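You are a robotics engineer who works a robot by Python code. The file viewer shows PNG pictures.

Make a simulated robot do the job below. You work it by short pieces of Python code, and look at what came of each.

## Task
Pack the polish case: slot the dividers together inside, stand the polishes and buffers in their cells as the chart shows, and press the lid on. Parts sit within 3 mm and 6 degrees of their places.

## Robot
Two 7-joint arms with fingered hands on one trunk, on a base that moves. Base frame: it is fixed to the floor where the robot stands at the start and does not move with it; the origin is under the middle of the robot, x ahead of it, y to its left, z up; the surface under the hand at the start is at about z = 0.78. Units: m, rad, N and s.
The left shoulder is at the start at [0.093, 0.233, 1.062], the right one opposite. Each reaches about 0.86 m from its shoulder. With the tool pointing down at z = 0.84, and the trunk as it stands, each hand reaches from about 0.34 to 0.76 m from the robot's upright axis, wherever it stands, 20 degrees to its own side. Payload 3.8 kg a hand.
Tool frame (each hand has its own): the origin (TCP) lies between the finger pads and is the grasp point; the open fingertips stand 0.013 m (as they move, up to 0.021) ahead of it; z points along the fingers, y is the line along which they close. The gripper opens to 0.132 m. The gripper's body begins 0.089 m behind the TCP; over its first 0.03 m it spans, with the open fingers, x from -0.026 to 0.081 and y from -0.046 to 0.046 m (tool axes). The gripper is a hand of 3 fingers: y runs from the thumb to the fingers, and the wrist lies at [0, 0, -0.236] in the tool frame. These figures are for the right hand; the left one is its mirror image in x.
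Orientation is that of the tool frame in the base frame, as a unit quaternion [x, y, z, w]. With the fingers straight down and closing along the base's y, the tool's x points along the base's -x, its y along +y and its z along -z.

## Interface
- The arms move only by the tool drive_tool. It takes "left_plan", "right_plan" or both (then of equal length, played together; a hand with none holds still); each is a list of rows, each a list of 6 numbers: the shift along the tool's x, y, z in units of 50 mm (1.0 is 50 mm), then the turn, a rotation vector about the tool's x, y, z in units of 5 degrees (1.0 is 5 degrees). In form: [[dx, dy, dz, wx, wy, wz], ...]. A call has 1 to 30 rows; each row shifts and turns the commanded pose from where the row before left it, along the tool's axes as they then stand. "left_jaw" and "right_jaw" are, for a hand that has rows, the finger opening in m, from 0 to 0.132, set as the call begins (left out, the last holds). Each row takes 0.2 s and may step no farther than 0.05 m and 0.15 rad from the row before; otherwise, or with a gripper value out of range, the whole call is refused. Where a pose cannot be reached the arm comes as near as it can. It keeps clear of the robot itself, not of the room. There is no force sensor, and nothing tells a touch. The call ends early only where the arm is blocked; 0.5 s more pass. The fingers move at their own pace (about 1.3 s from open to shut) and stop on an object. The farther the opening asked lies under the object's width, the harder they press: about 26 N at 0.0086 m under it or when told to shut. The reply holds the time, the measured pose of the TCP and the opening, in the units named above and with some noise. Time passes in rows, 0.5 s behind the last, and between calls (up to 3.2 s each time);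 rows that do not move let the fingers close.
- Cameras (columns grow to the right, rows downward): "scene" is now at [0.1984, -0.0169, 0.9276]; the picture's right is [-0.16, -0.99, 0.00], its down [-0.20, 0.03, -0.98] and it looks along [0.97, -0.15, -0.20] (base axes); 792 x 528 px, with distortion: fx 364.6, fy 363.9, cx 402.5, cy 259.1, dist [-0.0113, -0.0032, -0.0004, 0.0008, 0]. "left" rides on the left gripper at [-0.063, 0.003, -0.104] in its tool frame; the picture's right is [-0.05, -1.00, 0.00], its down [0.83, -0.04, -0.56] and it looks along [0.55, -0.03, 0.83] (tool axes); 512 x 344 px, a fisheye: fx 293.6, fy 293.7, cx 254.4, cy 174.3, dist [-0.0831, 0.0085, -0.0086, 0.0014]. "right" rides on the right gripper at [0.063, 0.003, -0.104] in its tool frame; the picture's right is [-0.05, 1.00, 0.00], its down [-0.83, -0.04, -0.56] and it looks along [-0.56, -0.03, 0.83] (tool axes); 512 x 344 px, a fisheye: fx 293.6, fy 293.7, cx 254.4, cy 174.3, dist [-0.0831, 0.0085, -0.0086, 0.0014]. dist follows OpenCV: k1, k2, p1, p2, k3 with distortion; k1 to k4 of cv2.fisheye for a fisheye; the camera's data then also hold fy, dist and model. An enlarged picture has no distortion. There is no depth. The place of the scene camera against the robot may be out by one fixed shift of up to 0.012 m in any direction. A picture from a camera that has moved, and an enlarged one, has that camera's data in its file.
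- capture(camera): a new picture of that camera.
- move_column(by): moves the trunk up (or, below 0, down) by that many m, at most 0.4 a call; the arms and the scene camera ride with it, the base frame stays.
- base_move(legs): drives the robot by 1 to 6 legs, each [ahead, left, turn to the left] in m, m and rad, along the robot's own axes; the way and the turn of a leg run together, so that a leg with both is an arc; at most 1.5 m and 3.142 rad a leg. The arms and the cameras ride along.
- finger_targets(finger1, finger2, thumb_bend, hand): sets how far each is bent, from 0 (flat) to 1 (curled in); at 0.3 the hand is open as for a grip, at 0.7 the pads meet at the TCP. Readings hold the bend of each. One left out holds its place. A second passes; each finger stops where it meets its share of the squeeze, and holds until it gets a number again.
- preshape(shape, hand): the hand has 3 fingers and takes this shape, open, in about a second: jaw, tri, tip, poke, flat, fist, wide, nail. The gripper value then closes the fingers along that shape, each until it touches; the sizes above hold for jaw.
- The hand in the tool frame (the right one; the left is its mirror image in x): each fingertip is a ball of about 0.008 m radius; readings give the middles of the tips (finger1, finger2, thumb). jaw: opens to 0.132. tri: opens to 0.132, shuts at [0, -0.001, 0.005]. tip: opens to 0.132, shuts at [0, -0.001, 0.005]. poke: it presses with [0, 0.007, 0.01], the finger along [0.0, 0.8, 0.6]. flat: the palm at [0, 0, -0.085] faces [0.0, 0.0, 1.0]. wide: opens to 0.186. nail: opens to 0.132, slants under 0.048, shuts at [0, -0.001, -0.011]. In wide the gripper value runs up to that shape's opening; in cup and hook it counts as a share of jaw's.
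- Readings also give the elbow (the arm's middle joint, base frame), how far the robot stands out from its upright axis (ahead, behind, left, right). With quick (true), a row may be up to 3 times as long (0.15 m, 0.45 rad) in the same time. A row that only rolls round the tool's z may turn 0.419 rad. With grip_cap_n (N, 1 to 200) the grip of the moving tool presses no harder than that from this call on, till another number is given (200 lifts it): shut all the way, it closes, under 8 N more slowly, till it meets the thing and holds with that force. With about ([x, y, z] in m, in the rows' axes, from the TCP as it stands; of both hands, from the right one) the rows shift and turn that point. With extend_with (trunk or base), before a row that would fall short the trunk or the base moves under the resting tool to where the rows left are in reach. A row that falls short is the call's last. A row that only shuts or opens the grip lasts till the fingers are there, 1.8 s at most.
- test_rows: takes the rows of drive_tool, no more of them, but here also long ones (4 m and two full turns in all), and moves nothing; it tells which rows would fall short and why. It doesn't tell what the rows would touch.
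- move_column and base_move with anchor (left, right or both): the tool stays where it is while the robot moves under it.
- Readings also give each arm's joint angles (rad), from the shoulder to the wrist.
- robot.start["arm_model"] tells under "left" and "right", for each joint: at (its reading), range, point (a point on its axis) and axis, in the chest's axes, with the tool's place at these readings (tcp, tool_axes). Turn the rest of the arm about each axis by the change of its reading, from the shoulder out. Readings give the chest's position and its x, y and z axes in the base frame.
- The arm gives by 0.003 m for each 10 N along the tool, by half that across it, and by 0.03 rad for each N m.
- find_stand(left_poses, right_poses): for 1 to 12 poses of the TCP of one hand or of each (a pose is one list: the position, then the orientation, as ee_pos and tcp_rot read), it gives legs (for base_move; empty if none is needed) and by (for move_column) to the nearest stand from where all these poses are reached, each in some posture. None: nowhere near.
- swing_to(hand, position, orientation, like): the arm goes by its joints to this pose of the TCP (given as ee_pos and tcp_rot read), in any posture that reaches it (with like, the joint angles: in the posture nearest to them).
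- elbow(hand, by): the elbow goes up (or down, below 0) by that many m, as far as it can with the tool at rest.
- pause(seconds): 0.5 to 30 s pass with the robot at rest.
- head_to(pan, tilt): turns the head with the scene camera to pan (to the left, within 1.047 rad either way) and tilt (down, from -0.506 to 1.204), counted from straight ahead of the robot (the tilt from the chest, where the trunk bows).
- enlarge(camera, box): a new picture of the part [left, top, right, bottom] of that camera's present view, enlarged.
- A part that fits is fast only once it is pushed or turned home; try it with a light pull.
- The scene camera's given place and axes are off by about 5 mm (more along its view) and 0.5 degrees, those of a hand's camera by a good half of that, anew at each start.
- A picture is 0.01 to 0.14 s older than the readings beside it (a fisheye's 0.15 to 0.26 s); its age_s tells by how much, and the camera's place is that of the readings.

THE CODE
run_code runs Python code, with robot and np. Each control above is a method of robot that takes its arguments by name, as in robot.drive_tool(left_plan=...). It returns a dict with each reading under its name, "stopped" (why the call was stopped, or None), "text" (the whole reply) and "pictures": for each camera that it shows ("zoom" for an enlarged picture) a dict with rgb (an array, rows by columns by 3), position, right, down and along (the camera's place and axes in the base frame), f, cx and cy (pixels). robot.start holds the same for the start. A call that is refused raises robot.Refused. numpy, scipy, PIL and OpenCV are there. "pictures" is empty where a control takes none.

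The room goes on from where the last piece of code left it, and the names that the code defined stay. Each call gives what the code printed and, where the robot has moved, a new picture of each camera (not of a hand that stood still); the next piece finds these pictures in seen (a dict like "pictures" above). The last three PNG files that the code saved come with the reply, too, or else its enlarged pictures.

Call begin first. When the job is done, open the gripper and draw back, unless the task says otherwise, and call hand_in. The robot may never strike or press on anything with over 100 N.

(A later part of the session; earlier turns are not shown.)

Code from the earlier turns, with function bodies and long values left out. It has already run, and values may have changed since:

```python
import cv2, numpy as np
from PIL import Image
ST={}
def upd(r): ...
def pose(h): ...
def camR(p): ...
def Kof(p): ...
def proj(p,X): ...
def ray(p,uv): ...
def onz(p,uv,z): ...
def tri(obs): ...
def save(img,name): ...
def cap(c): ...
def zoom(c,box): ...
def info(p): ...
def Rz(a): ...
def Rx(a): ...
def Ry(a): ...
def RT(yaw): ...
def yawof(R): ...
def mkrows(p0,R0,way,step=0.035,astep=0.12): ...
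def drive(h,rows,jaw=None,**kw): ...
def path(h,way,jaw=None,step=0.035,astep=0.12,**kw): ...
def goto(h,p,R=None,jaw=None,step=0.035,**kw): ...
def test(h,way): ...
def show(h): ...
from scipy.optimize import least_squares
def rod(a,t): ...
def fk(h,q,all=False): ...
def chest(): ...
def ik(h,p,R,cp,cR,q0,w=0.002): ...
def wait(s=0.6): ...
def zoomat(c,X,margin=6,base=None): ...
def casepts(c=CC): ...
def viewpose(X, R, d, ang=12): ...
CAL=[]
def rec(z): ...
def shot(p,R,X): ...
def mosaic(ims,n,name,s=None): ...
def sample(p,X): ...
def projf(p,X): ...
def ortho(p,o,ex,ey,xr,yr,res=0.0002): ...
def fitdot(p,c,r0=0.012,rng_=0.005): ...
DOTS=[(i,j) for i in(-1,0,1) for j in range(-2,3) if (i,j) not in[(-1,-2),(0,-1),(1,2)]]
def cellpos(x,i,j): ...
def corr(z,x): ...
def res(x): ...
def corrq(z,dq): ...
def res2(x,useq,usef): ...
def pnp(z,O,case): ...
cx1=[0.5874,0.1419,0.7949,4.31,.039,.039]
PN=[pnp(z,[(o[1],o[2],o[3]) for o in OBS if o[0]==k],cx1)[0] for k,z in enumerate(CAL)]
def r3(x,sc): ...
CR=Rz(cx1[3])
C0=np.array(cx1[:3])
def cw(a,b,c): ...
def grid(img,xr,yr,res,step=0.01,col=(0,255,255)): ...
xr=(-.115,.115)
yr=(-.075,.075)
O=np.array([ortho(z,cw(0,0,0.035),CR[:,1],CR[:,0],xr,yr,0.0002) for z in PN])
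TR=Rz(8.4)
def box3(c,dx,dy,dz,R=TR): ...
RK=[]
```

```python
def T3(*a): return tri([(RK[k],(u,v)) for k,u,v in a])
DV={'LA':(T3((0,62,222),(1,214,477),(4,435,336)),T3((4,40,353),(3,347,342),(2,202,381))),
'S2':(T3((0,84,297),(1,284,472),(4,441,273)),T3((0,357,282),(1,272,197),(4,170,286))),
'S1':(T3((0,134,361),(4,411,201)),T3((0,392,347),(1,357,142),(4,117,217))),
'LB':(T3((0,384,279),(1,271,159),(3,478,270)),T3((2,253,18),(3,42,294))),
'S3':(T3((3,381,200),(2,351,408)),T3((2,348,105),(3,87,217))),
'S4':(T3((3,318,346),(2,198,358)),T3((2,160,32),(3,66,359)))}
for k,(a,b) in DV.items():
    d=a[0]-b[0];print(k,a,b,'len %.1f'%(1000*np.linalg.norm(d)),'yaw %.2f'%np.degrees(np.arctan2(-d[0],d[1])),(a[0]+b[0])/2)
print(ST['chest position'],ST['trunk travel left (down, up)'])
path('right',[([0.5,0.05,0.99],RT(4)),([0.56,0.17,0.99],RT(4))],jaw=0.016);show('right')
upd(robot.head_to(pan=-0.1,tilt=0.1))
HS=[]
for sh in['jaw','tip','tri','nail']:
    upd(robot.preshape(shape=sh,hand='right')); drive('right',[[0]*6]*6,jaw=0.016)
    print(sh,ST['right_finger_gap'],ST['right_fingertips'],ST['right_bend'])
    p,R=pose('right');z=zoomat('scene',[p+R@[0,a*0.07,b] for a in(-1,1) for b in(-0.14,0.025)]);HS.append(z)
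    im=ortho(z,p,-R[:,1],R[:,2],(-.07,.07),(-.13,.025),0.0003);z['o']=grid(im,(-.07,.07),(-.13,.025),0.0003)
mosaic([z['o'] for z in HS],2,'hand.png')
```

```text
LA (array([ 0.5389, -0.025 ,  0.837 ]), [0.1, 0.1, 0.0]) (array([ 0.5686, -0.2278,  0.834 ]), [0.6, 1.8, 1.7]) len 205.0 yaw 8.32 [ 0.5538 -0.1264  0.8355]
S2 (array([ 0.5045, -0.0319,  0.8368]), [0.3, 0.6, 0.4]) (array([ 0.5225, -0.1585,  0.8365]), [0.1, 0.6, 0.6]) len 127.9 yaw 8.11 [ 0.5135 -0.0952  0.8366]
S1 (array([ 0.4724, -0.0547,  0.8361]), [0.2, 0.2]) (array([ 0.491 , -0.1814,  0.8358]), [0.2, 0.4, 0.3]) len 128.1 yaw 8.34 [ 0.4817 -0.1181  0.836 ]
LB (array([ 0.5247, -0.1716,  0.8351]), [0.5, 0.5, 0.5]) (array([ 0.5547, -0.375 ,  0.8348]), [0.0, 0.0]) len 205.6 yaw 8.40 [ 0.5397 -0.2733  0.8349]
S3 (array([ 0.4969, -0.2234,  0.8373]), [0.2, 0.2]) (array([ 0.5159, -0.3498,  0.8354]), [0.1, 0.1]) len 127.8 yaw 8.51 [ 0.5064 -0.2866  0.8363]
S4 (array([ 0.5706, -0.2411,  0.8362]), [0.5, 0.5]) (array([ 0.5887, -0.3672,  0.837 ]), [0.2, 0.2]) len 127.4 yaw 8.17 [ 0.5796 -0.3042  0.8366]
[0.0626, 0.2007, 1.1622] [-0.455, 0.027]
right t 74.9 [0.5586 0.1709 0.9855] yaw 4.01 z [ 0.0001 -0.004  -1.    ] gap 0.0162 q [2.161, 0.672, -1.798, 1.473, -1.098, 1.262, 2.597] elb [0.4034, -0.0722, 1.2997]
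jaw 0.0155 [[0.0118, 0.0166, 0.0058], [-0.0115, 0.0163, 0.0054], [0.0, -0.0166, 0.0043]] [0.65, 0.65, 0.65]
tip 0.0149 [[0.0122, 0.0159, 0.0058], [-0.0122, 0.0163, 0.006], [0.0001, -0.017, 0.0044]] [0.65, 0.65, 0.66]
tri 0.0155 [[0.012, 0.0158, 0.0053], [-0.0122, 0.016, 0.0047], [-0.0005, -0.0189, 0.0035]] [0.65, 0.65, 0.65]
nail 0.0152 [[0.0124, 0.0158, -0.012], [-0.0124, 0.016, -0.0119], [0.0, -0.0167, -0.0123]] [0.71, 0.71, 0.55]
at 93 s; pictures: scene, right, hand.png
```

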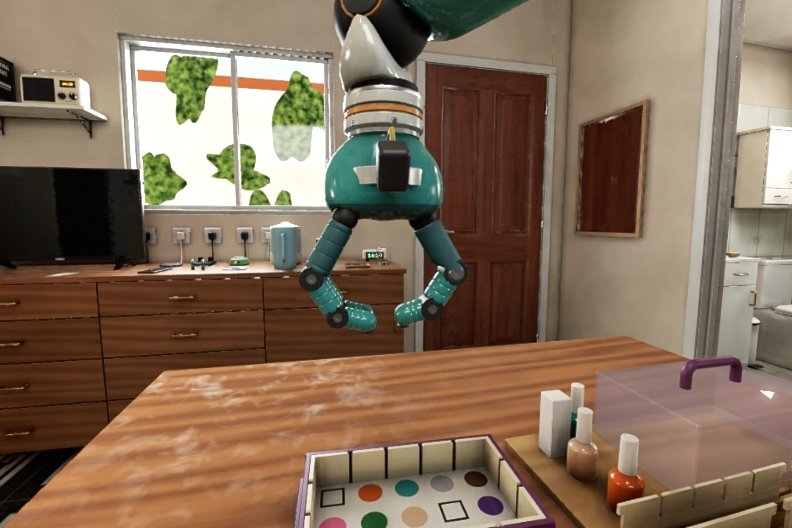

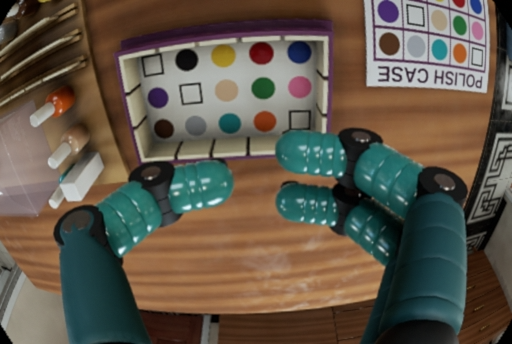

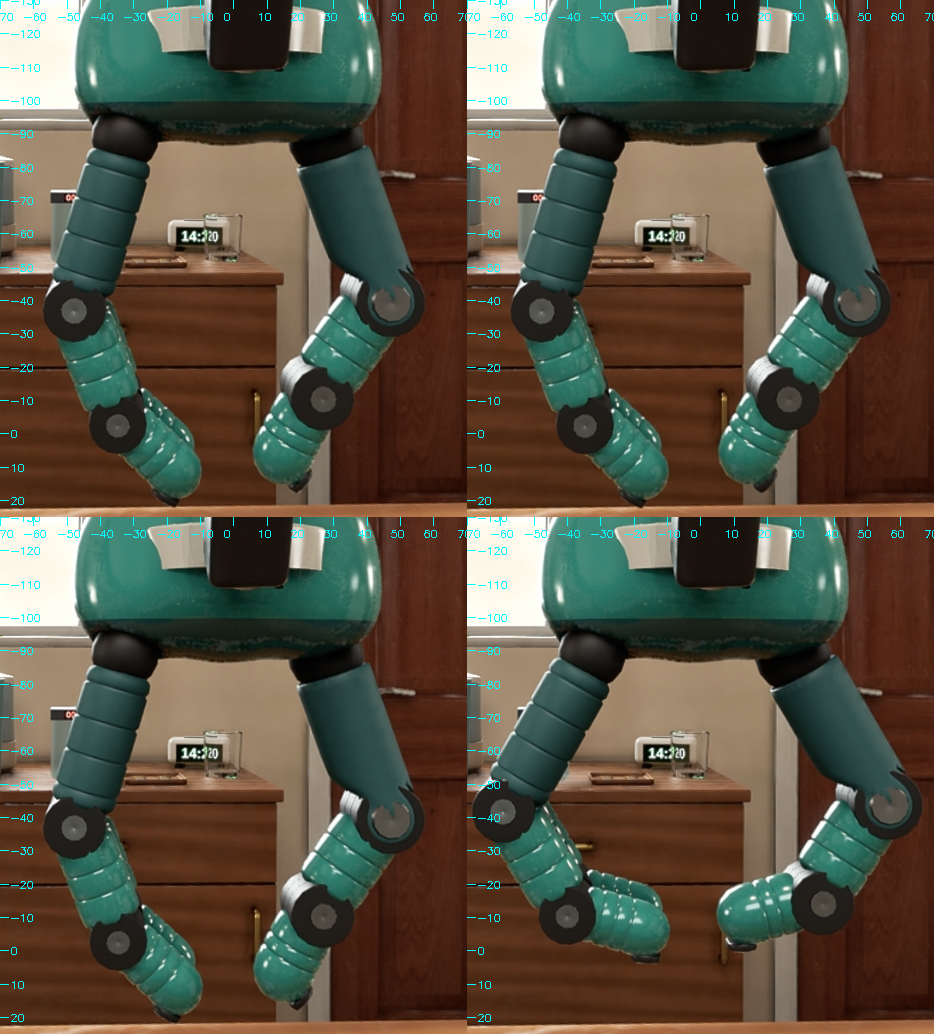

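```python
upd(robot.preshape(shape='jaw',hand='right')); drive('right',[[0]*6]*2,jaw=0.132)
upd(robot.head_to(pan=-0.4,tilt=0.55))
goto('right',[0.5,0.0,1.0],RT(60))
MP=[]
for X,yaw,ty,d in[([0.63,-0.09,0.85],98,15,0.28),([0.63,-0.09,0.85],188,25,0.28),([0.64,-0.22,0.86],188,30,0.32),([0.44,-0.13,0.85],188,15,0.27),([0.44,-0.28,0.85],188,15,0.27),([0.44,-0.28,0.85],98,15,0.27),([0.44,-0.13,0.85],98,15,0.27),([0.64,-0.22,0.86],8,-5,0.32)]:
    R=RT(yaw)@Ry(ty);p=viewpose(X,R,d); t=test('right',[(p,R)]);print(p,t[:150])
    if p[2]<0.97 or not t.startswith('every'): continue
    z=shot(p,R,box3(X,0.07,0.12 if d>0.3 else 0.09,0.01)); MP.append(z)
mosaic(MP[:4],2,'mp.png');mosaic(MP[4:],2,'mp2.png')
```

```text
[ 0.6271 -0.0894  1.0107] every row is in reach
right fingertips at the last pose, as now bent (base frame): [[0.555, -0.112, 1.009], [0.552, -0.089, 1.003], [0.701, -0.079, 1.
right t 100.9 [ 0.626  -0.0894  1.0092] yaw 97.94 z [ 0.0376 -0.2587 -0.9652] gap 0.1312 q [2.033, 1.044, -1.763, 1.388, -1.398, 1.522, 0.56] elb [0.3683, -0.19, 1.2814]
[ 0.6018 -0.0968  1.0081] every row is in reach
right fingertips at the last pose, as now bent (base frame): [[0.626, -0.168, 1.01], [0.604, -0.171, 1.0], [0.594, -0.022, 1.007
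right t 104.9 [ 0.6037 -0.0955  1.009 ] yaw -172.05 z [ 0.4218  0.0642 -0.9044] gap 0.1312 q [1.958, 1.485, -1.693, 1.913, -1.597, 1.019, -0.827] elb [0.2722, -0.2953, 1.2755]
[ 0.5927 -0.2303  1.0546] every row is in reach
right fingertips at the last pose, as now bent (base frame): [[0.615, -0.303, 1.058], [0.595, -0.306, 1.046], [0.583, -0.157, 1.
right t 107.1 [ 0.5925 -0.2287  1.0571] yaw -171.90 z [ 0.4927  0.0716 -0.8672] gap 0.1312 q [1.904, 1.754, -1.641, 1.78, -1.421, 0.995, -1.279] elb [0.1891, -0.3296, 1.2765]
[ 0.4383 -0.1329  1.0008] every row is in reach
right fingertips at the last pose, as now bent (base frame): [[0.461, -0.207, 0.998], [0.438, -0.21, 0.992], [0.428, -0.061, 0.9
right t 109.5 [ 0.4372 -0.1344  1.0012] yaw -172.16 z [ 0.2582  0.0317 -0.9656] gap 0.1312 q [1.869, 1.862, -1.583, 2.339, -1.51, 1.206, -0.833] elb [0.1588, -0.3394, 1.2742]
[ 0.4383 -0.2829  1.0008] every row is in reach
right fingertips at the last pose, as now bent (base frame): [[0.463, -0.356, 0.997], [0.44, -0.359, 0.991], [0.43, -0.21, 0.995
right t 111.7 [ 0.4392 -0.2816  0.999 ] yaw -172.15 z [ 0.2561  0.0335 -0.9661] gap 0.1312 q [1.742, 2.077, -1.609, 2.028, -1.358, 1.145, -1.419] elb [0.0871, -0.3455, 1.2723]
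[ 0.4371 -0.2783  1.0008] every row is in reach
right fingertips at the last pose, as now bent (base frame): [[0.366, -0.304, 0.999], [0.362, -0.281, 0.993], [0.511, -0.271, 0.
right t 115.7 [ 0.4371 -0.2827  1.0017] yaw 98.32 z [ 0.0341 -0.2549 -0.9664] gap 0.1312 q [1.653, 1.861, -1.435, 2.032, -1.56, 1.518, 0.393] elb [0.1554, -0.3414, 1.2665]
[ 0.4371 -0.1283  1.0008] every row is in reach
right fingertips at the last pose, as now bent (base frame): [[0.365, -0.149, 0.998], [0.362, -0.126, 0.992], [0.511, -0.117, 0.
right t 117.9 [ 0.4376 -0.1276  0.9974] yaw 98.42 z [ 0.0368 -0.2518 -0.9671] gap 0.1312 q [1.782, 1.55, -1.401, 2.227, -1.497, 1.644, 0.908] elb [0.2556, -0.31, 1.2576]
[ 0.5681 -0.2264  1.0471] every row is in reach
right fingertips at the last pose, as now bent (base frame): [[0.545, -0.154, 1.044], [0.569, -0.151, 1.046], [0.577, -0.3, 1.04
right t 121.9 [ 0.5683 -0.226   1.0487] yaw 7.68 z [ 0.0876  0.0079 -0.9961] gap 0.1312 q [1.707, 1.513, -1.328, 1.496, -1.358, 1.553, 1.803] elb [0.2597, -0.3091, 1.2561]
at 122 s; pictures: scene, right, mp.png, mp2.png
```

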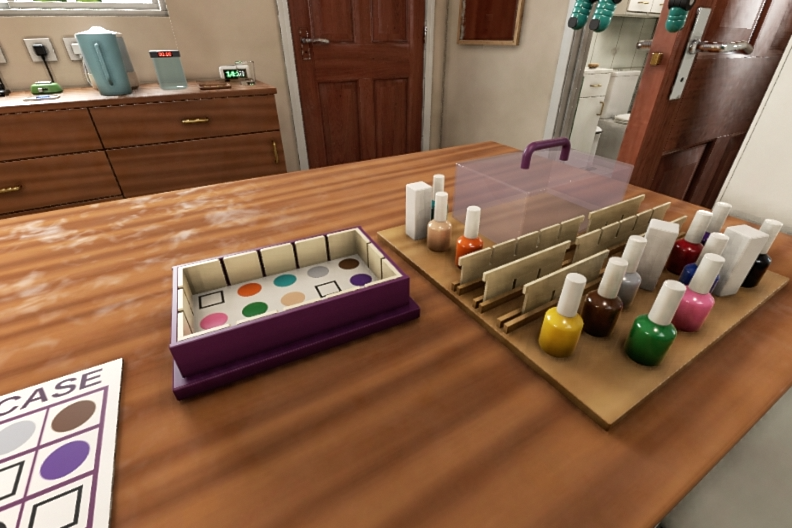

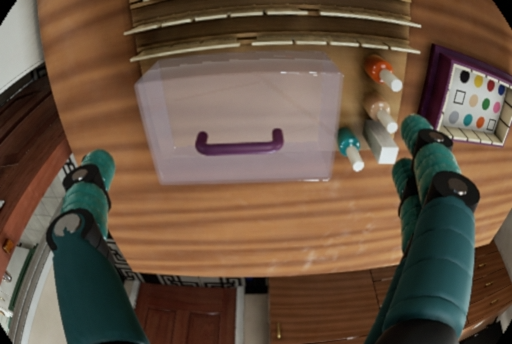

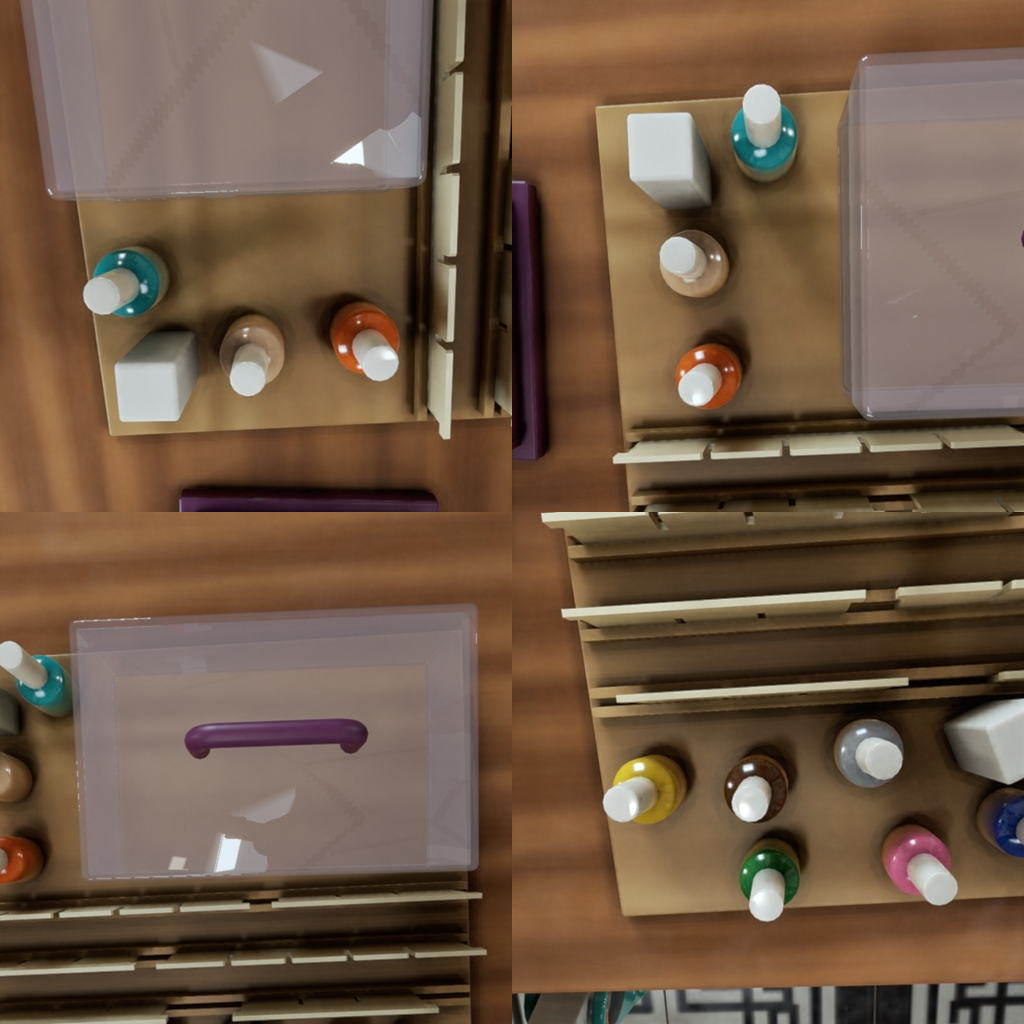

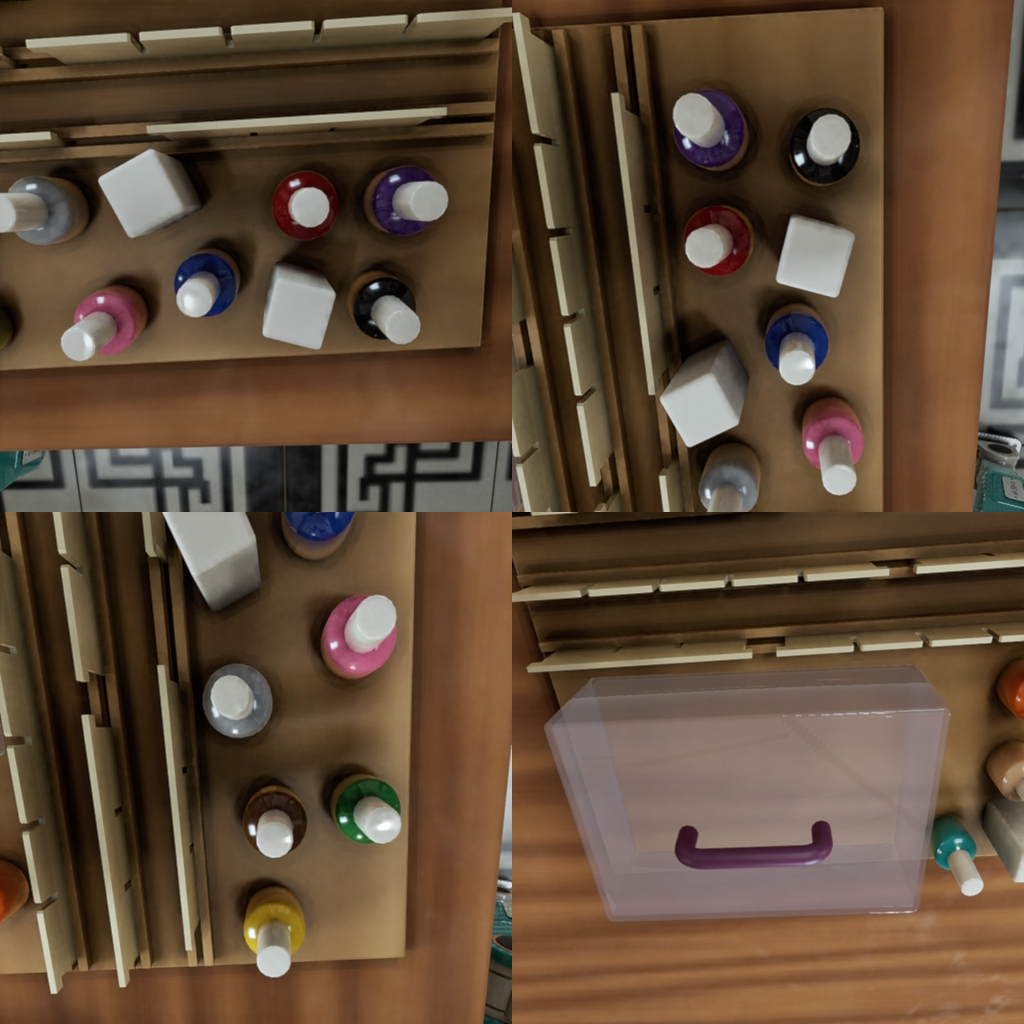

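```python
def TM(*a): return tri([(MP[k],(u-512*(k%2),v-512*((k//2)%2))) for k,u,v in a])
BT={'teal':TM((0,103,295),(1,761,104),(7,971,886)),'beige':TM((0,247,377),(1,678,254)),'orange':TM((0,380,362),(1,697,388)),
'yellow':TM((3,622,803),(6,273,959)),'brown':TM((3,749,803),(6,274,840)),'green':TM((3,765,904),(6,383,826)),
'grey':TM((3,882,759),(6,229,695)),'pink':TM((3,938,886),(6,376,615),(4,79,343),(5,839,478)),
'blue':TM((4,195,299),(5,797,366)),'red':TM((4,310,208),(5,705,247)),'purple':TM((4,428,201),(5,694,113)),'black':TM((4,403,326),(5,831,134))}
for k,v in BT.items(): print(k,v)
BF={'far':[TM((0,116,366),(1,692,113)),TM((0,118,421),(1,627,114)),TM((0,178,420),(1,631,178)),TM((0,176,365),(1,696,177))],
'mid':[TM((4,98,179),(5,687,447)),TM((4,152,148),(5,660,398)),TM((4,185,206),(5,713,371)),TM((4,130,239),(5,739,421))],
'right':[TM((4,271,282),(5,775,282)),TM((4,328,293),(5,792,213)),TM((4,321,350),(5,855,232)),TM((4,262,337),(5,838,298))]}
for k,v in BF.items():
    P=np.array([a[0] for a in v]);E=np.roll(P,-1,0)-P
    print(k,P.mean(0),np.linalg.norm(E,axis=1),np.degrees(np.arctan2(E[:,1],E[:,0]))%90,[a[1] for a in v])
LD=[TM((2,69,621),(7,919,911)),TM((2,477,603),(7,609,921)),TM((2,479,869),(7,544,725)),TM((2,82,880),(7,951,709))]
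print(LD,np.mean([a[0] for a in LD],0))
print('handle',TM((2,276,733),(7,753,857)))
print('tray',TM((0,110,436),(1,596,106)),TM((3,623,916),(6,405,956)),TM((4,480,346),(5,884,7)))
```

```text
teal (array([ 0.6948, -0.0831,  0.8674]), [0.8, 1.2, 0.4])
beige (array([ 0.635 , -0.0514,  0.8522]), [0.8, 0.8])
orange (array([ 0.5784, -0.0645,  0.8565]), [1.0, 1.0])
yellow (array([ 0.4314, -0.0666,  0.8712]), [0.2, 0.2])
brown (array([ 0.4361, -0.1182,  0.8722]), [0.0, 0.0])
green (array([ 0.3933, -0.1278,  0.871 ]), [0.2, 0.2])
grey (array([ 0.458 , -0.1704,  0.868 ]), [0.4, 0.4])
pink (array([ 0.4067, -0.2026,  0.8654]), [0.4, 0.6, 0.4, 0.1])
blue (array([ 0.4302, -0.251 ,  0.8633]), [0.1, 0.1])
red (array([ 0.4711, -0.2955,  0.8632]), [0.3, 0.3])
purple (array([ 0.4781, -0.3434,  0.8591]), [0.6, 0.6])
black (array([ 0.4263, -0.3411,  0.8604]), [0.2, 0.2])
far [ 0.6765 -0.0431  0.8645] [0.0359 0.0284 0.0361 0.0268] [84.4955 10.2663 88.1179 10.1061] [[1.1, 1.1], [1.4, 1.4], [0.8, 0.8], [0.9, 0.9]]
mid [ 0.4703 -0.227   0.8606] [0.0244 0.0255 0.0256 0.0255] [33.506  31.157  34.5989 29.7067] [[0.1, 0.1], [0.1, 0.1], [0.5, 0.5], [0.6, 0.6]]
right [ 0.4269 -0.2953  0.8595] [0.0311 0.0281 0.0264 0.0251] [80.4128 82.9232 82.224  83.4256] [[1.7, 1.7], [2.1, 2.1], [0.2, 0.2], [0.2, 0.2]]
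[(array([ 0.7115, -0.1175,  0.878 ]), [0.2, 0.2]), (array([ 0.738 , -0.3285,  0.8786]), [0.0, 0.0]), (array([ 0.6024, -0.3453,  0.8803]), [0.5, 0.5]), (array([ 0.5761, -0.1362,  0.8811]), [0.3, 0.3])] [ 0.657  -0.2319  0.8795]
handle (array([ 0.6569, -0.232 ,  0.9078]), [0.0, 0.0])
tray (array([0.7116, 0.0081, 0.7844]), [1.2, 1.2]) (array([ 0.3566, -0.0479,  0.7993]), [0.1, 0.1]) (array([ 0.4052, -0.4037,  0.7862]), [0.1, 0.1])
at 122 s; pictures: none, as the robot has not moved
```

```python
CASE=list(cx1)
def locate(z,case=None,dots=None,guess=None,verbose=True,rng_=0.005):
    # camera pose relative to the case model, by the floor dots
    case=CASE if case is None else case
    zz=z if guess is None else corr(z,guess)
    for it in range(2):
        O=[]
        for (i,j) in (DOTS if dots is None else dots):
            uv=projf(zz,cellpos(case,i,j))[0]
            if not(10<uv[0]<z['rgb'].shape[1]-10 and 10<uv[1]<z['rgb'].shape[0]-10): continue
            c,r_,f=fitdot(zz,cellpos(case,i,j),r0=0.0127,rng_=rng_ if it==0 else 0.002)
            if f>0.7 and abs(r_-0.01273)<0.0005: O.append((i,j,projf(zz,c)[0]))
        if len(O)<4: print('few dots',len(O)); return None
        zz,x,e=pnp(z,O,case)
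    if verbose: print('locate n=%d e=%.2f'%(len(O),e),(x*1000).round(1),'world shift',((zz['position']-z['position'])*1000).round(1))
    zz['x']=x;zz['O']=O
    return zz
Sb=cap('scene')
SC=zoomat('scene',casepts(C0),base=Sb)
SL=zoomat('scene',box3([0.657,-0.232,0.89],0.07,0.11,0.02),base=Sb)
ST_=zoomat('scene',box3([0.49,-0.1,0.83],0.09,0.08,0.04),base=Sb)
im=ortho(SC,C0,CR[:,1],CR[:,0],xr,yr,0.0004);save(grid(im,xr,yr,0.0004),'o.png')
mosaic([SC,SL,ST_],2,'s.png')
```

```text
at 122 s; pictures: o.png, s.png
```

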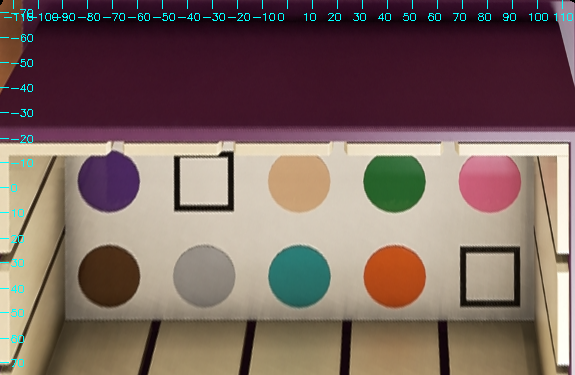

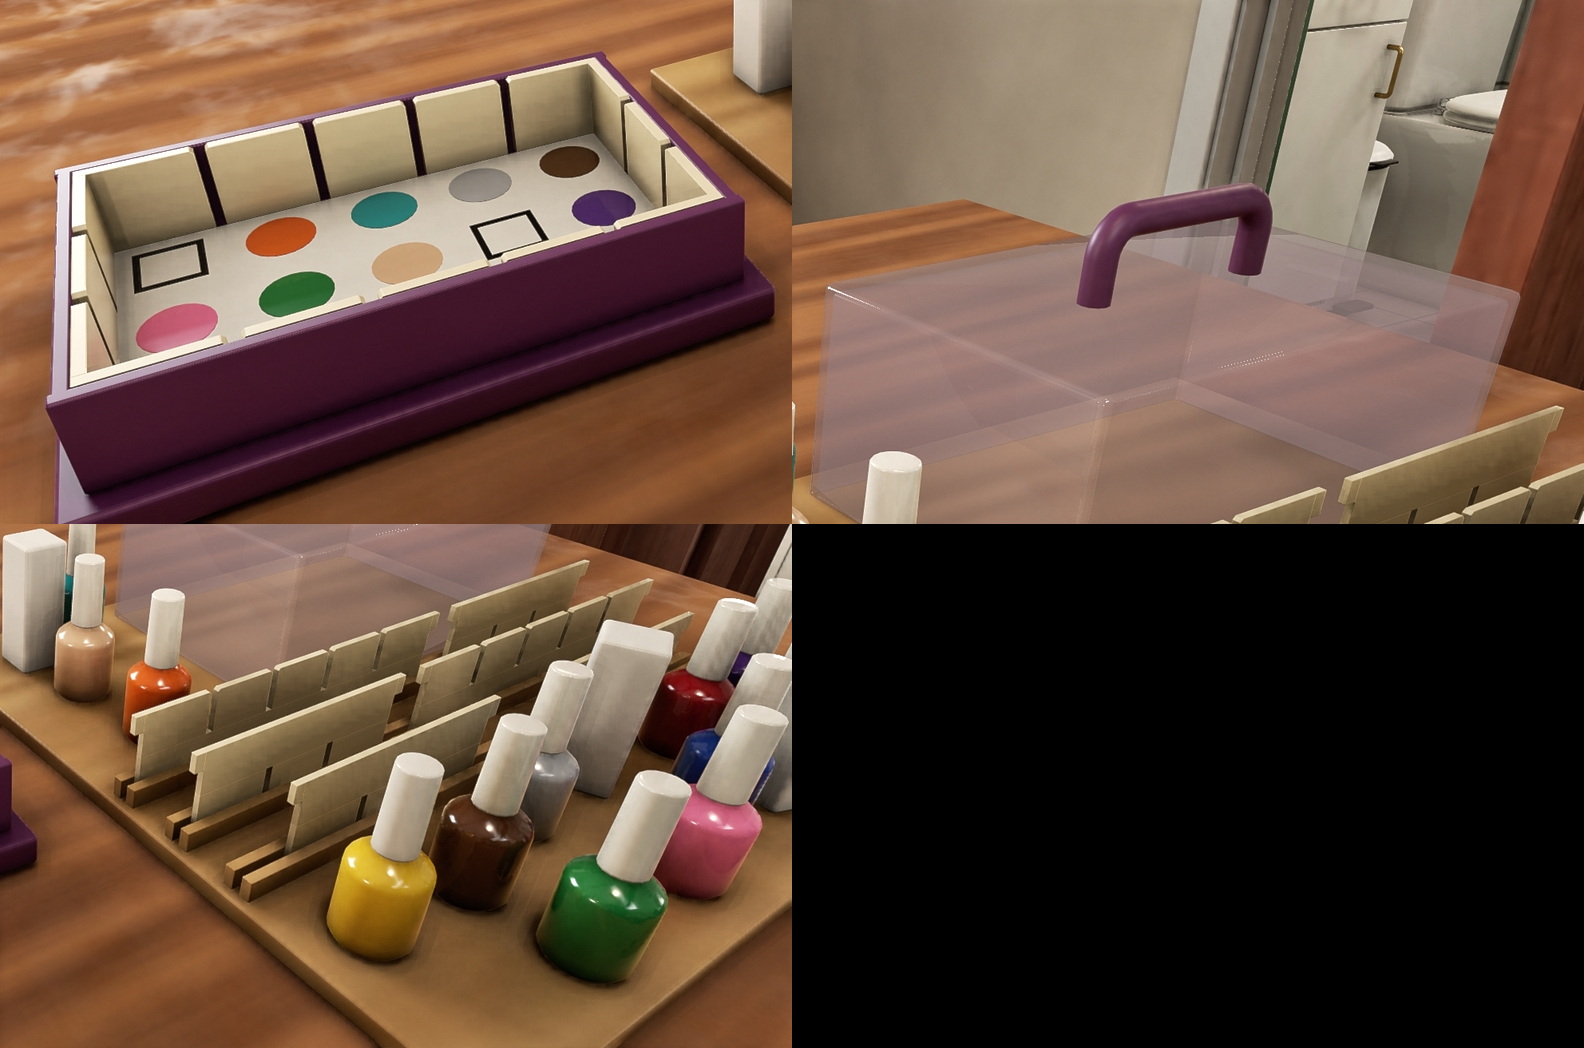

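```python
SC2=locate(SC,dots=[(1,-2),(1,-1),(1,0),(1,1),(0,0),(0,1),(0,2),(0,-2)],guess=np.r_[camR(SC).T@[0.002,-0.005,0],0,0,0]); SX=SC2['x']
print(len(SC2['O']))
SLc=corr(SL,SX);STc=corr(ST_,SX)
def mp(k,u,v): return (MP[k],(u-512*(k%2),v-512*((k//2)%2)))
print('yellow',tri([(STc,(420,765-524)),mp(3,622,803),mp(6,273,959)]))
print('brown',tri([(STc,(523,723-524)),mp(3,749,803),mp(6,274,840)]))
print('green',tri([(STc,(663,783-524)),mp(3,765,904),mp(6,383,826)]))
print('orange',tri([(STc,(168,594-524)),mp(0,380,362),mp(1,697,388)]))
print('beige',tri([(STc,(90,559-524)),mp(0,247,377),mp(1,678,254)]))
print('bufmid',tri([(STc,(637,630-524)),mp(4,141,193),mp(5,700,409)]))
print('buffar',tri([(STc,(34,537-524)),mp(0,147,393),mp(1,661,145)]))
print('handle',tri([(SLc,(1185-792,208)),mp(2,276,733),mp(7,753,857)]))
print('lid',tri([(SLc,(1104-792,402)),mp(2,82,880),mp(7,951,709)]),tri([(SLc,(828-792,287)),mp(2,69,621),mp(7,919,911)]),tri([(SLc,(1520-792,292)),mp(2,479,869),mp(7,544,725)]))
print('S2 left',tri([(STc,(193,757-524)),(RK[0],(84,297)),(RK[4],(441,273))]))
print('tray',tri([(SC2,(652,69)),mp(0,110,436),mp(1,596,106)]))
print('case corners',[ (CR.T@(onz(SC2,[uv],C0[2]+h)[0]-C0)).round(4) for uv,h in[((47,402),.035),((744,197),.035),((603,52),.035),((54,172),.035),((88,494),0),((742,279),0),((774,290),0),((773,318),-0.013)]])
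for yaw in(97,277):
    print(test('right',[([0.6,-0.22,1.0],RT(yaw/2+4)),([0.657,-0.232,0.96],RT(yaw)),([0.657,-0.232,0.9],RT(yaw)),([0.703,-0.226,0.91],RT(yaw)),([0.703,-0.226,0.97],RT(yaw))]))
```

```text
locate n=8 e=0.04 [ 4.4 -2.  -5.4  3.   2.6  0.4] world shift [-5.  -2.7  4.6]
8
yellow (array([ 0.4289, -0.0668,  0.8674]), [5.3, 2.3, 3.0])
brown (array([ 0.4334, -0.1191,  0.8682]), [5.4, 2.4, 3.1])
green (array([ 0.3897, -0.1289,  0.8672]), [5.7, 2.6, 3.2])
orange (array([ 0.5793, -0.0675,  0.8675]), [2.9, 2.2, 1.4])
beige (array([ 0.6335, -0.0559,  0.8677]), [2.8, 2.0, 1.6])
bufmid (array([ 0.4679, -0.2302,  0.8689]), [4.4, 3.2, 1.3])
buffar (array([ 0.6753, -0.0451,  0.8671]), [2.0, 1.7, 0.9])
handle (array([ 0.6548, -0.2332,  0.9089]), [3.8, 2.2, 1.7])
lid (array([ 0.5747, -0.1368,  0.8785]), [4.3, 2.1, 2.3]) (array([ 0.7089, -0.1198,  0.8796]), [3.9, 2.2, 1.8]) (array([ 0.6005, -0.3474,  0.8789]), [5.0, 2.0, 3.1])
S2 left (array([ 0.5026, -0.0329,  0.8345]), [4.4, 1.9, 2.7])
tray (array([0.7089, 0.0043, 0.7917]), [2.7, 2.4, 1.2])
case corners [array([-0.0651,  0.1052,  0.035 ]), array([-0.0651, -0.1061,  0.035 ]), array([ 0.0633, -0.1056,  0.035 ]), array([0.0633, 0.1057, 0.035 ]), array([-0.0659,  0.1052,  0.    ]), array([-0.066 , -0.1052,  0.    ]), array([-0.0768, -0.1124,  0.    ]), array([-0.0767, -0.1124, -0.013 ])]
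right hand would fall short: row 7 (row 7: the arm is stretched; short by 0.041 m and 0.0 rad; the last pose is in reach with the trunk moved by -0.05 m; with extend_with the robot looks for a place from which the rows are in reach)
right fingertips at the last pose, as now bent (base frame): [[0.629, -0.247, 0.967], [0.626, -0.223, 0.967], [0.776, -0.217, 0.969]]
right hand would fall short: row 8, 9, 10, 11 (row 8: joint 7 at its end (1 is at the shoulder); short by 0.004 m and 0.122 rad; the last pose is in reach with the trunk moved by -0.05 m; with extend_with the robot looks for a place from which the rows are in reach)
right fingertips at the last pose, as now bent (base frame): [[0.773, -0.205, 0.968], [0.776, -0.229, 0.968], [0.627, -0.235, 0.968]]
at 122 s; pictures: scene
```

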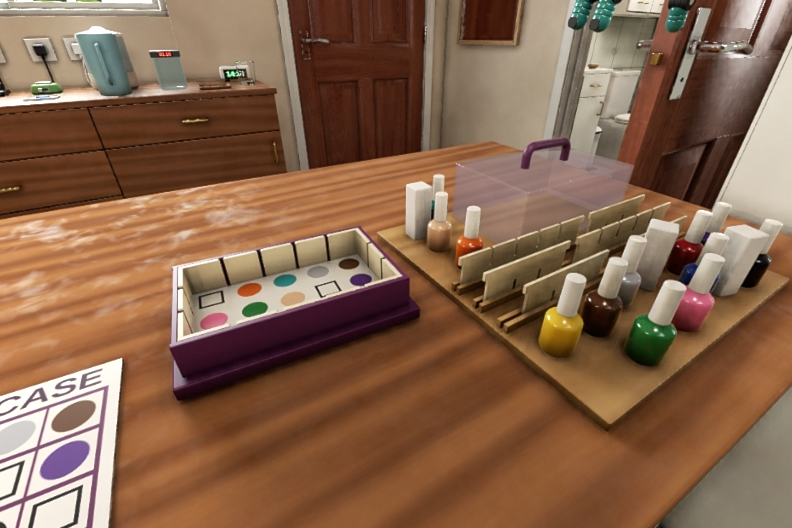

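```python
def allt(SX):
    SLc=corr(SL,SX);STc=corr(ST_,SX);SCc=corr(SC,SX)
    return {'yellow':tri([(STc,(420,765-524)),mp(3,622,803),mp(6,273,959)]),
'brown':tri([(STc,(523,723-524)),mp(3,749,803),mp(6,274,840)]),
'green':tri([(STc,(663,783-524)),mp(3,765,904),mp(6,383,826)]),
'orange':tri([(STc,(168,594-524)),mp(0,380,362),mp(1,697,388)]),
'beige':tri([(STc,(90,559-524)),mp(0,247,377),mp(1,678,254)]),
'bufmid':tri([(STc,(637,630-524)),mp(4,141,193),mp(5,700,409)]),
'buffar':tri([(STc,(34,537-524)),mp(0,147,393),mp(1,661,145)]),
'handle':tri([(SLc,(1185-792,208)),mp(2,276,733),mp(7,753,857)]),
'lid1':tri([(SLc,(1104-792,402)),mp(2,82,880),mp(7,951,709)]),'lid2':tri([(SLc,(828-792,287)),mp(2,69,621),mp(7,919,911)]),'lid3':tri([(SLc,(1520-792,292)),mp(2,479,869),mp(7,544,725)]),
'S2':tri([(STc,(193,757-524)),(RK[0],(84,297)),(RK[4],(441,273))]),'tray':tri([(SCc,(652,69)),mp(0,110,436),mp(1,596,106)])}
for pt in(0.039,0.0387,0.0385,0.0383,0.038):
  for zf in (0.795,0.7965,0.798):
    cs=[0.5874,0.1422,zf,4.3,pt,pt]
    _,x,e=pnp(SC,SC2['O'],cs);A=allt(x)
    print(pt,zf,(x*1000).round(1),np.mean([v[1][0] for v in A.values()]).round(2),A['brown'][0],A['S2'][0])
```

```text
0.039 0.795 [ 4.1 -2.  -5.6  3.   2.7  0.5] 3.94 [ 0.4334 -0.1191  0.8681] [ 0.5027 -0.0329  0.8344]
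0.039 0.7965 [ 4.1 -3.3 -6.4  3.   2.7  0.5] 3.77 [ 0.4336 -0.1193  0.8695] [ 0.5028 -0.0331  0.8353]
0.039 0.798 [ 4.1 -4.6 -7.2  3.   2.7  0.5] 3.57 [ 0.4337 -0.1194  0.8709] [ 0.5029 -0.0334  0.8362]
0.0387 0.795 [ 3.2 -1.7 -2.6  3.   2.7  0.5] 3.02 [ 0.434  -0.1186  0.8671] [ 0.503  -0.0323  0.8339]
0.0387 0.7965 [ 3.2 -3.  -3.4  3.   2.7  0.5] 2.84 [ 0.4341 -0.1188  0.8685] [ 0.5031 -0.0326  0.8348]
0.0387 0.798 [ 3.2 -4.3 -4.2  3.   2.7  0.5] 2.66 [ 0.4342 -0.1189  0.8699] [ 0.5032 -0.0329  0.8357]
0.0385 0.795 [ 2.6 -1.5 -0.6  3.   2.7  0.5] 2.42 [ 0.4343 -0.1183  0.8665] [ 0.5032 -0.032   0.8336]
0.0385 0.7965 [ 2.6 -2.8 -1.4  3.   2.7  0.5] 2.23 [ 0.4344 -0.1184  0.8678] [ 0.5034 -0.0323  0.8345]
0.0385 0.798 [ 2.6 -4.1 -2.2  3.   2.7  0.5] 2.06 [ 0.4345 -0.1186  0.8692] [ 0.5035 -0.0325  0.8354]
0.0383 0.795 [ 2.  -1.3  1.4  3.   2.7  0.5] 1.82 [ 0.4347 -0.118   0.8658] [ 0.5035 -0.0316  0.8332]
0.0383 0.7965 [ 2.  -2.6  0.6  3.   2.7  0.5] 1.62 [ 0.4348 -0.1181  0.8672] [ 0.5036 -0.0319  0.8341]
0.0383 0.798 [ 2.  -3.9 -0.2  3.   2.7  0.5] 1.43 [ 0.4349 -0.1183  0.8685] [ 0.5037 -0.0322  0.835 ]
0.038 0.795 [ 1.1 -1.   4.4  3.   2.7  0.5] 0.98 [ 0.4352 -0.1175  0.8648] [ 0.5038 -0.0311  0.8327]
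0.038 0.7965 [ 1.1 -2.3  3.6  3.   2.7  0.5] 0.82 [ 0.4353 -0.1176  0.8661] [ 0.5039 -0.0314  0.8336]
0.038 0.798 [ 1.1 -3.5  2.8  3.   2.7  0.5] 0.68 [ 0.4354 -0.1178  0.8675] [ 0.504  -0.0317  0.8345]
at 122 s; pictures: none, as the robot has not moved
```

```python
CAL2=[]
goto('right',[0.55,-0.05,1.03],RT(60))
for p,R in[([0.58,-0.04,1.0],RT(94)),([0.58,0.2,1.0],RT(94)@Ry(12)),([0.56,0.12,1.1],RT(94)@Ry(12)),([0.585,0.125,0.89],RT(94)@Ry(12)),([0.45,0.14,1.0],RT(10)@Ry(-8)),([0.58,0.14,0.89],RT(10)@Ry(5)),([0.53,0.14,1.1],RT(10)@Ry(5)),([0.54,0.25,1.0],RT(10)@Ry(5)),([0.54,0.02,1.0],RT(10)@Ry(5))]:
    t=test('right',[(p,R)])
    if not t.startswith('every'): print(t[:150]); continue
    z=shot(p,R,casepts(C0)); zp=locate(z,rng_=0.007)
    if zp: CAL2.append((z,zp))
CAL+= [a for a,b in CAL2]; PN+=[b for a,b in CAL2]
s=least_squares(r3,[.5874,.1419,.795,0,0,.075]+[0]*7,args=(1,),x_scale=.001)
print(s.x*1000,np.degrees(s.x[5]),39*(1+s.x[12]));print(np.sqrt(np.diag(np.linalg.inv(s.jac.T@s.jac)))*1000)
print((s.fun[:6*len(CAL)].reshape(-1,6)*[.7,.7,.7,1,1,1]).round(2))
```

```text
right t 126.1 [ 0.5824 -0.0415  0.9986] yaw 93.89 z [ 0. -0. -1.] gap 0.1312 q [1.747, 1.152, -1.33, 1.573, -1.396, 1.567, 0.731] elb [0.3533, -0.2337, 1.2322]
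locate n=10 e=0.03 [ 1.1 -3.7 -6.4  1.4 -1.2  0.3] world shift [-0.9 -6.7  3.3]
right t 128.7 [0.5819 0.1998 0.9995] yaw 93.75 z [ 0.0138 -0.2064 -0.9784] gap 0.1312 q [1.962, 0.422, -1.405, 1.145, -1.468, 1.724, 1.052] elb [0.4231, -0.0065, 1.2334]
locate n=10 e=0.05 [-0.5  2.4 -3.   1.5 -0.3  1.7] world shift [0.4 1.1 3.7]
right t 130.8 [0.5567 0.1182 1.101 ] yaw 94.24 z [ 0.016  -0.2049 -0.9787] gap 0.1312 q [2.131, 0.73, -1.445, 1.398, -1.281, 1.792, 1.028] elb [0.3965, -0.089, 1.3066]
locate n=12 e=0.02 [ 0.6  1.6 -7.9  0.8  0.1 -0.1] world shift [-0.7 -1.5  7.9]
right t 133.5 [0.5846 0.1265 0.8919] yaw 94.32 z [ 0.0163 -0.2077 -0.978 ] gap 0.1312 q [1.824, 0.578, -1.581, 1.34, -1.524, 1.491, 1.056] elb [0.4288, -0.0685, 1.1942]
few dots 0
right t 137.4 [0.4513 0.1416 0.9996] yaw 9.55 z [ 0.1362  0.0234 -0.9904] gap 0.1312 q [2.009, 0.93, -1.478, 2.101, -1.445, 1.353, 2.988] elb [0.3862, -0.156, 1.284]
few dots 0
right t 139.6 [0.5815 0.1372 0.8849] yaw 10.00 z [-0.0847 -0.0174 -0.9963] gap 0.1312 q [1.777, 0.628, -1.552, 1.299, -1.375, 1.389, 2.4] elb [0.4256, -0.0878, 1.1827]
few dots 0
right t 142.2 [0.5283 0.1394 1.1025] yaw 10.10 z [-0.089  -0.0139 -0.9959] gap 0.1312 q [2.096, 0.794, -1.407, 1.45, -1.119, 1.693, 2.512] elb [0.3936, -0.1062, 1.3068]
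few dots 0
right t 144.5 [0.5384 0.2535 1.0011] yaw 10.10 z [-0.089  -0.0139 -0.9959] gap 0.1312 q [2.012, 0.436, -1.475, 1.216, -1.216, 1.539, 2.567] elb [0.4187, -0.0078, 1.2514]
few dots 0
right t 147.3 [0.5423 0.0178 1.0007] yaw 10.11 z [-0.0789 -0.015  -0.9968] gap 0.1312 q [1.878, 1.066, -1.48, 1.651, -1.271, 1.531, 2.351] elb [0.3716, -0.2057, 1.2562]
few dots 0
[587.3325 142.1598 796.7906   0.2397   0.415   75.7851   0.0361  -0.7526   2.5825   0.8132   0.6786   0.1794 -27.5839] 4.342166355986726 37.92422878925653
[0.2188 0.2107 0.9619 0.2874 0.277  1.2596 0.217  0.5021 1.2663 0.278  0.6191 1.1417 3.0341]
[[ 0.23  0.54 -1.4   1.09  0.15 -0.95]
 [-0.39  0.09 -0.25 -0.45  1.39  0.2 ]
 [ 0.55 -1.16  0.7   0.03 -0.08  1.03]
 [-1.19 -0.7   0.34  1.24 -0.04  0.27]
 [-0.11  0.22  0.34  1.49  0.83  0.57]
 [ 0.65  1.02  1.14  0.3  -0.97  1.19]
 [ 0.26  0.17 -0.42 -1.14  0.01  0.03]
 [-0.38 -1.04  0.52 -0.79  0.19  0.48]
 [ 0.67 -0.87  0.92  2.27  0.16 -0.03]
 [-1.57 -0.13 -0.62 -0.4  -2.18 -0.26]
 [ 0.71  0.99  0.27 -2.79  0.54 -0.92]
 [ 0.09  0.5  -0.79 -0.01  1.23 -0.02]
 [-0.54 -0.3  -0.88 -0.32 -1.09 -0.61]
 [ 0.68  0.48 -0.62 -0.43  0.09 -1.22]
 [ 0.34  0.19  0.74  0.3  -0.21  0.65]]
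at 147 s; pictures: scene, right, 242_zoom.png, 247_zoom.png, 252_zoom.png
```

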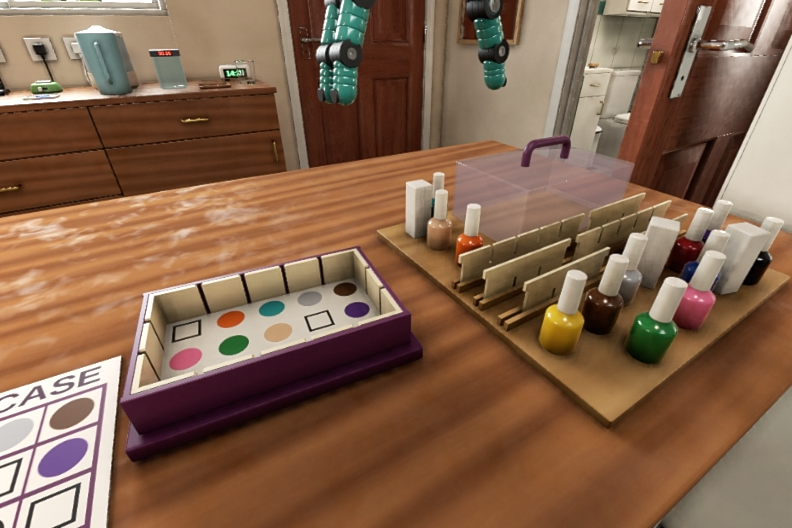

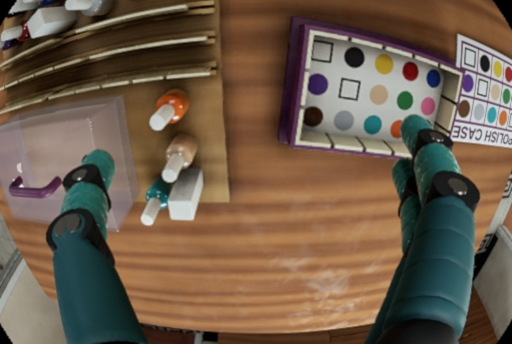

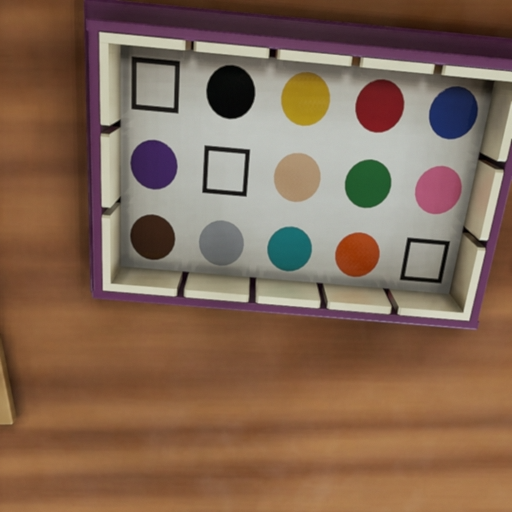

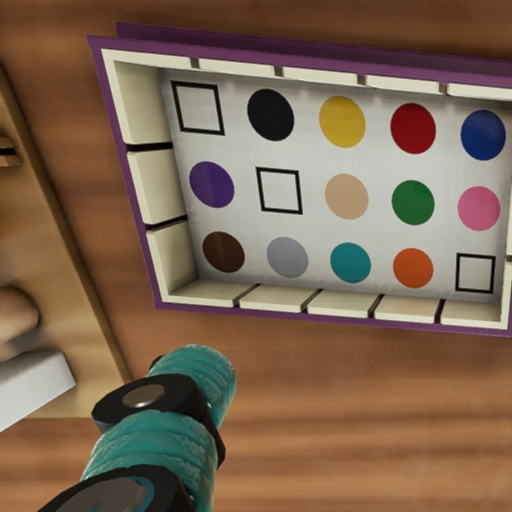

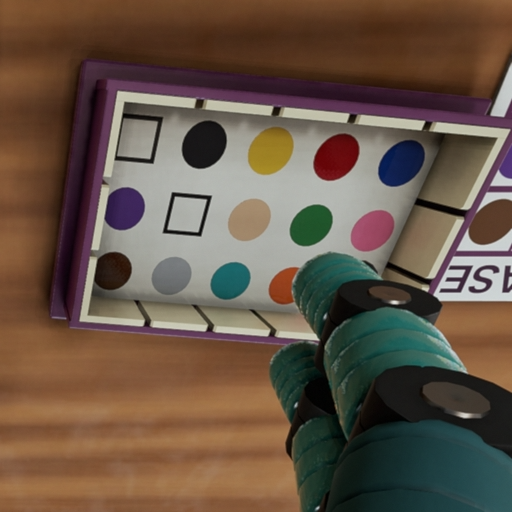

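```python
import os,glob
fs=sorted(glob.glob('*zoom.png'))[-9:];print(fs)
mosaic([np.array(Image.open(f).convert('RGB')) for f in fs[1:5]],2,'dbg.png')
MX=s.x[6:12].copy()
zl=corr(z,MX)
P=onz(zl,[[204,145],[271,150],[336,156],[401,163],[250,219]],0.7968);print(P)
print(np.degrees(np.arctan2(-(P[3]-P[0])[0],(P[3]-P[0])[1])))
```

```text
[]
Traceback (most recent call last):
  File "code27", line 4, in <module>
    mosaic([np.array(Image.open(f).convert('RGB')) for f in fs[1:5]],2,'dbg.png')
    ~~~~~~^^^^^^^^^^^^^^^^^^^^^^^^^^^^^^^^^^^^^^^^^^^^^^^^^^^^^^^^^^^^^^^^^^^^^^^
  File "code13", line 28, in mosaic
    H=max(i.shape[0] for i in ims);W=max(i.shape[1] for i in ims)
ValueError: max() iterable argument is empty
at 147 s; pictures: none, as the robot has not moved
```

```python
print(os.getcwd(),os.listdir('.')[-12:])
MX=s.x[6:12].copy()
zl=corr(z,MX)
P=onz(zl,[[204,145],[271,150],[336,156],[401,163],[250,219]],0.7968);print(P)
print(np.degrees(np.arctan2(-(P[3]-P[0])[0],(P[3]-P[0])[1])))
mosaic([a for a,b in CAL2],3,'dbg.png')
```

```text
/workdir/runs/start0 ['.new', 'top.png', '.mark', 's.png', '.shown', 'mp2.png', 'printed.txt', 'rk.png', 'pics', 'cal.png', 'mp.png', 'o.png']
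[[0.5031 0.1235 0.7968]
 [0.5009 0.1617 0.7968]
 [0.4993 0.1992 0.7968]
 [0.4983 0.2374 0.7968]
 [0.5389 0.1634 0.7968]]
2.4205705811204172
at 147 s; pictures: dbg.png
```

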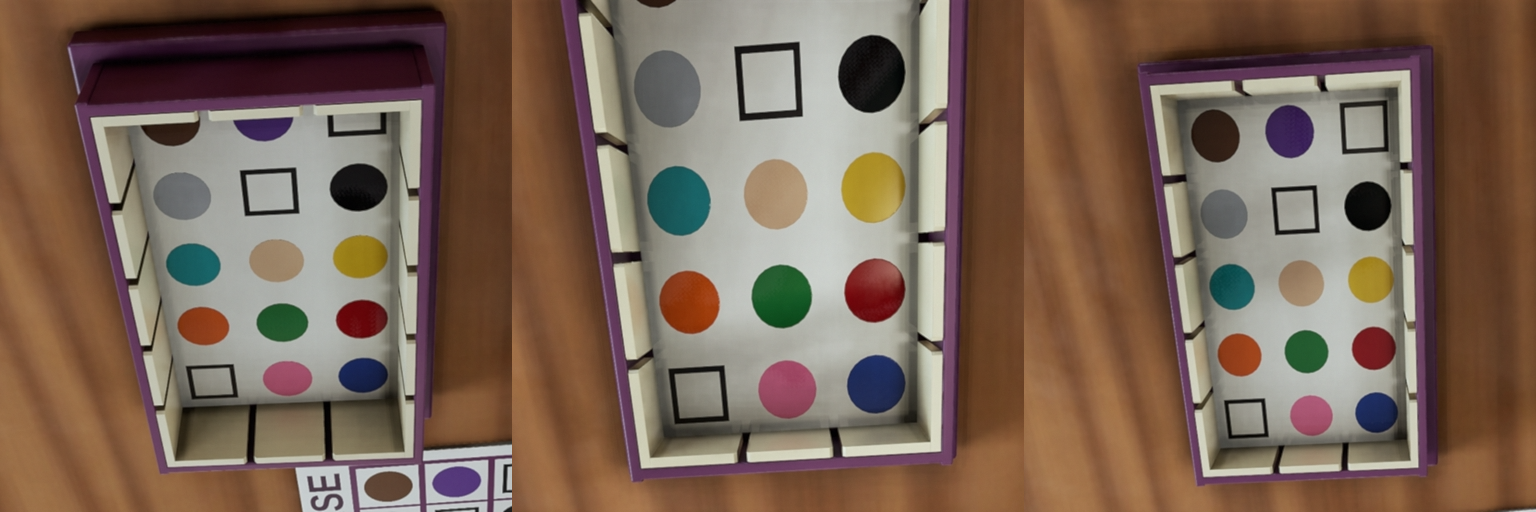

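```python
fs=sorted(glob.glob('pics/*'));print(fs[-24:])
fz=[f for f in fs if 'zoom' in f][-9:]
mosaic([np.array(Image.open(f).convert('RGB')) for f in fz[2:6]],2,'dbg.png')
```

```text
['pics/232_zoom.json', 'pics/232_zoom.png', 'pics/236_right.json', 'pics/236_right.png', 'pics/237_zoom.json', 'pics/237_zoom.png', 'pics/241_right.json', 'pics/241_right.png', 'pics/242_zoom.json', 'pics/242_zoom.png', 'pics/246_right.json', 'pics/246_right.png', 'pics/247_zoom.json', 'pics/247_zoom.png', 'pics/251_right.json', 'pics/251_right.png', 'pics/252_zoom.json', 'pics/252_zoom.png', 'pics/253_left.json', 'pics/253_left.png', 'pics/253_right.json', 'pics/253_right.png', 'pics/253_scene.json', 'pics/253_scene.png']
Traceback (most recent call last):
  File "code29", line 4, in <module>
    mosaic([np.array(Image.open(f).convert('RGB')) for f in fz[2:6]],2,'dbg.png')
                     ~~~~~~~~~~^^^
PIL.UnidentifiedImageError: cannot identify image file 'pics/242_zoom.json'
at 147 s; pictures: none, as the robot has not moved
```

```python
fz=[f for f in fs if f.endswith('right.png')][-10:];print(fz)
mosaic([np.array(Image.open(f).convert('RGB')) for f in fz[2:6]],2,'dbg.png')
```

```text
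['pics/211_right.png', 'pics/216_right.png', 'pics/221_right.png', 'pics/226_right.png', 'pics/231_right.png', 'pics/236_right.png', 'pics/241_right.png', 'pics/246_right.png', 'pics/251_right.png', 'pics/253_right.png']
at 147 s; pictures: dbg.png
```

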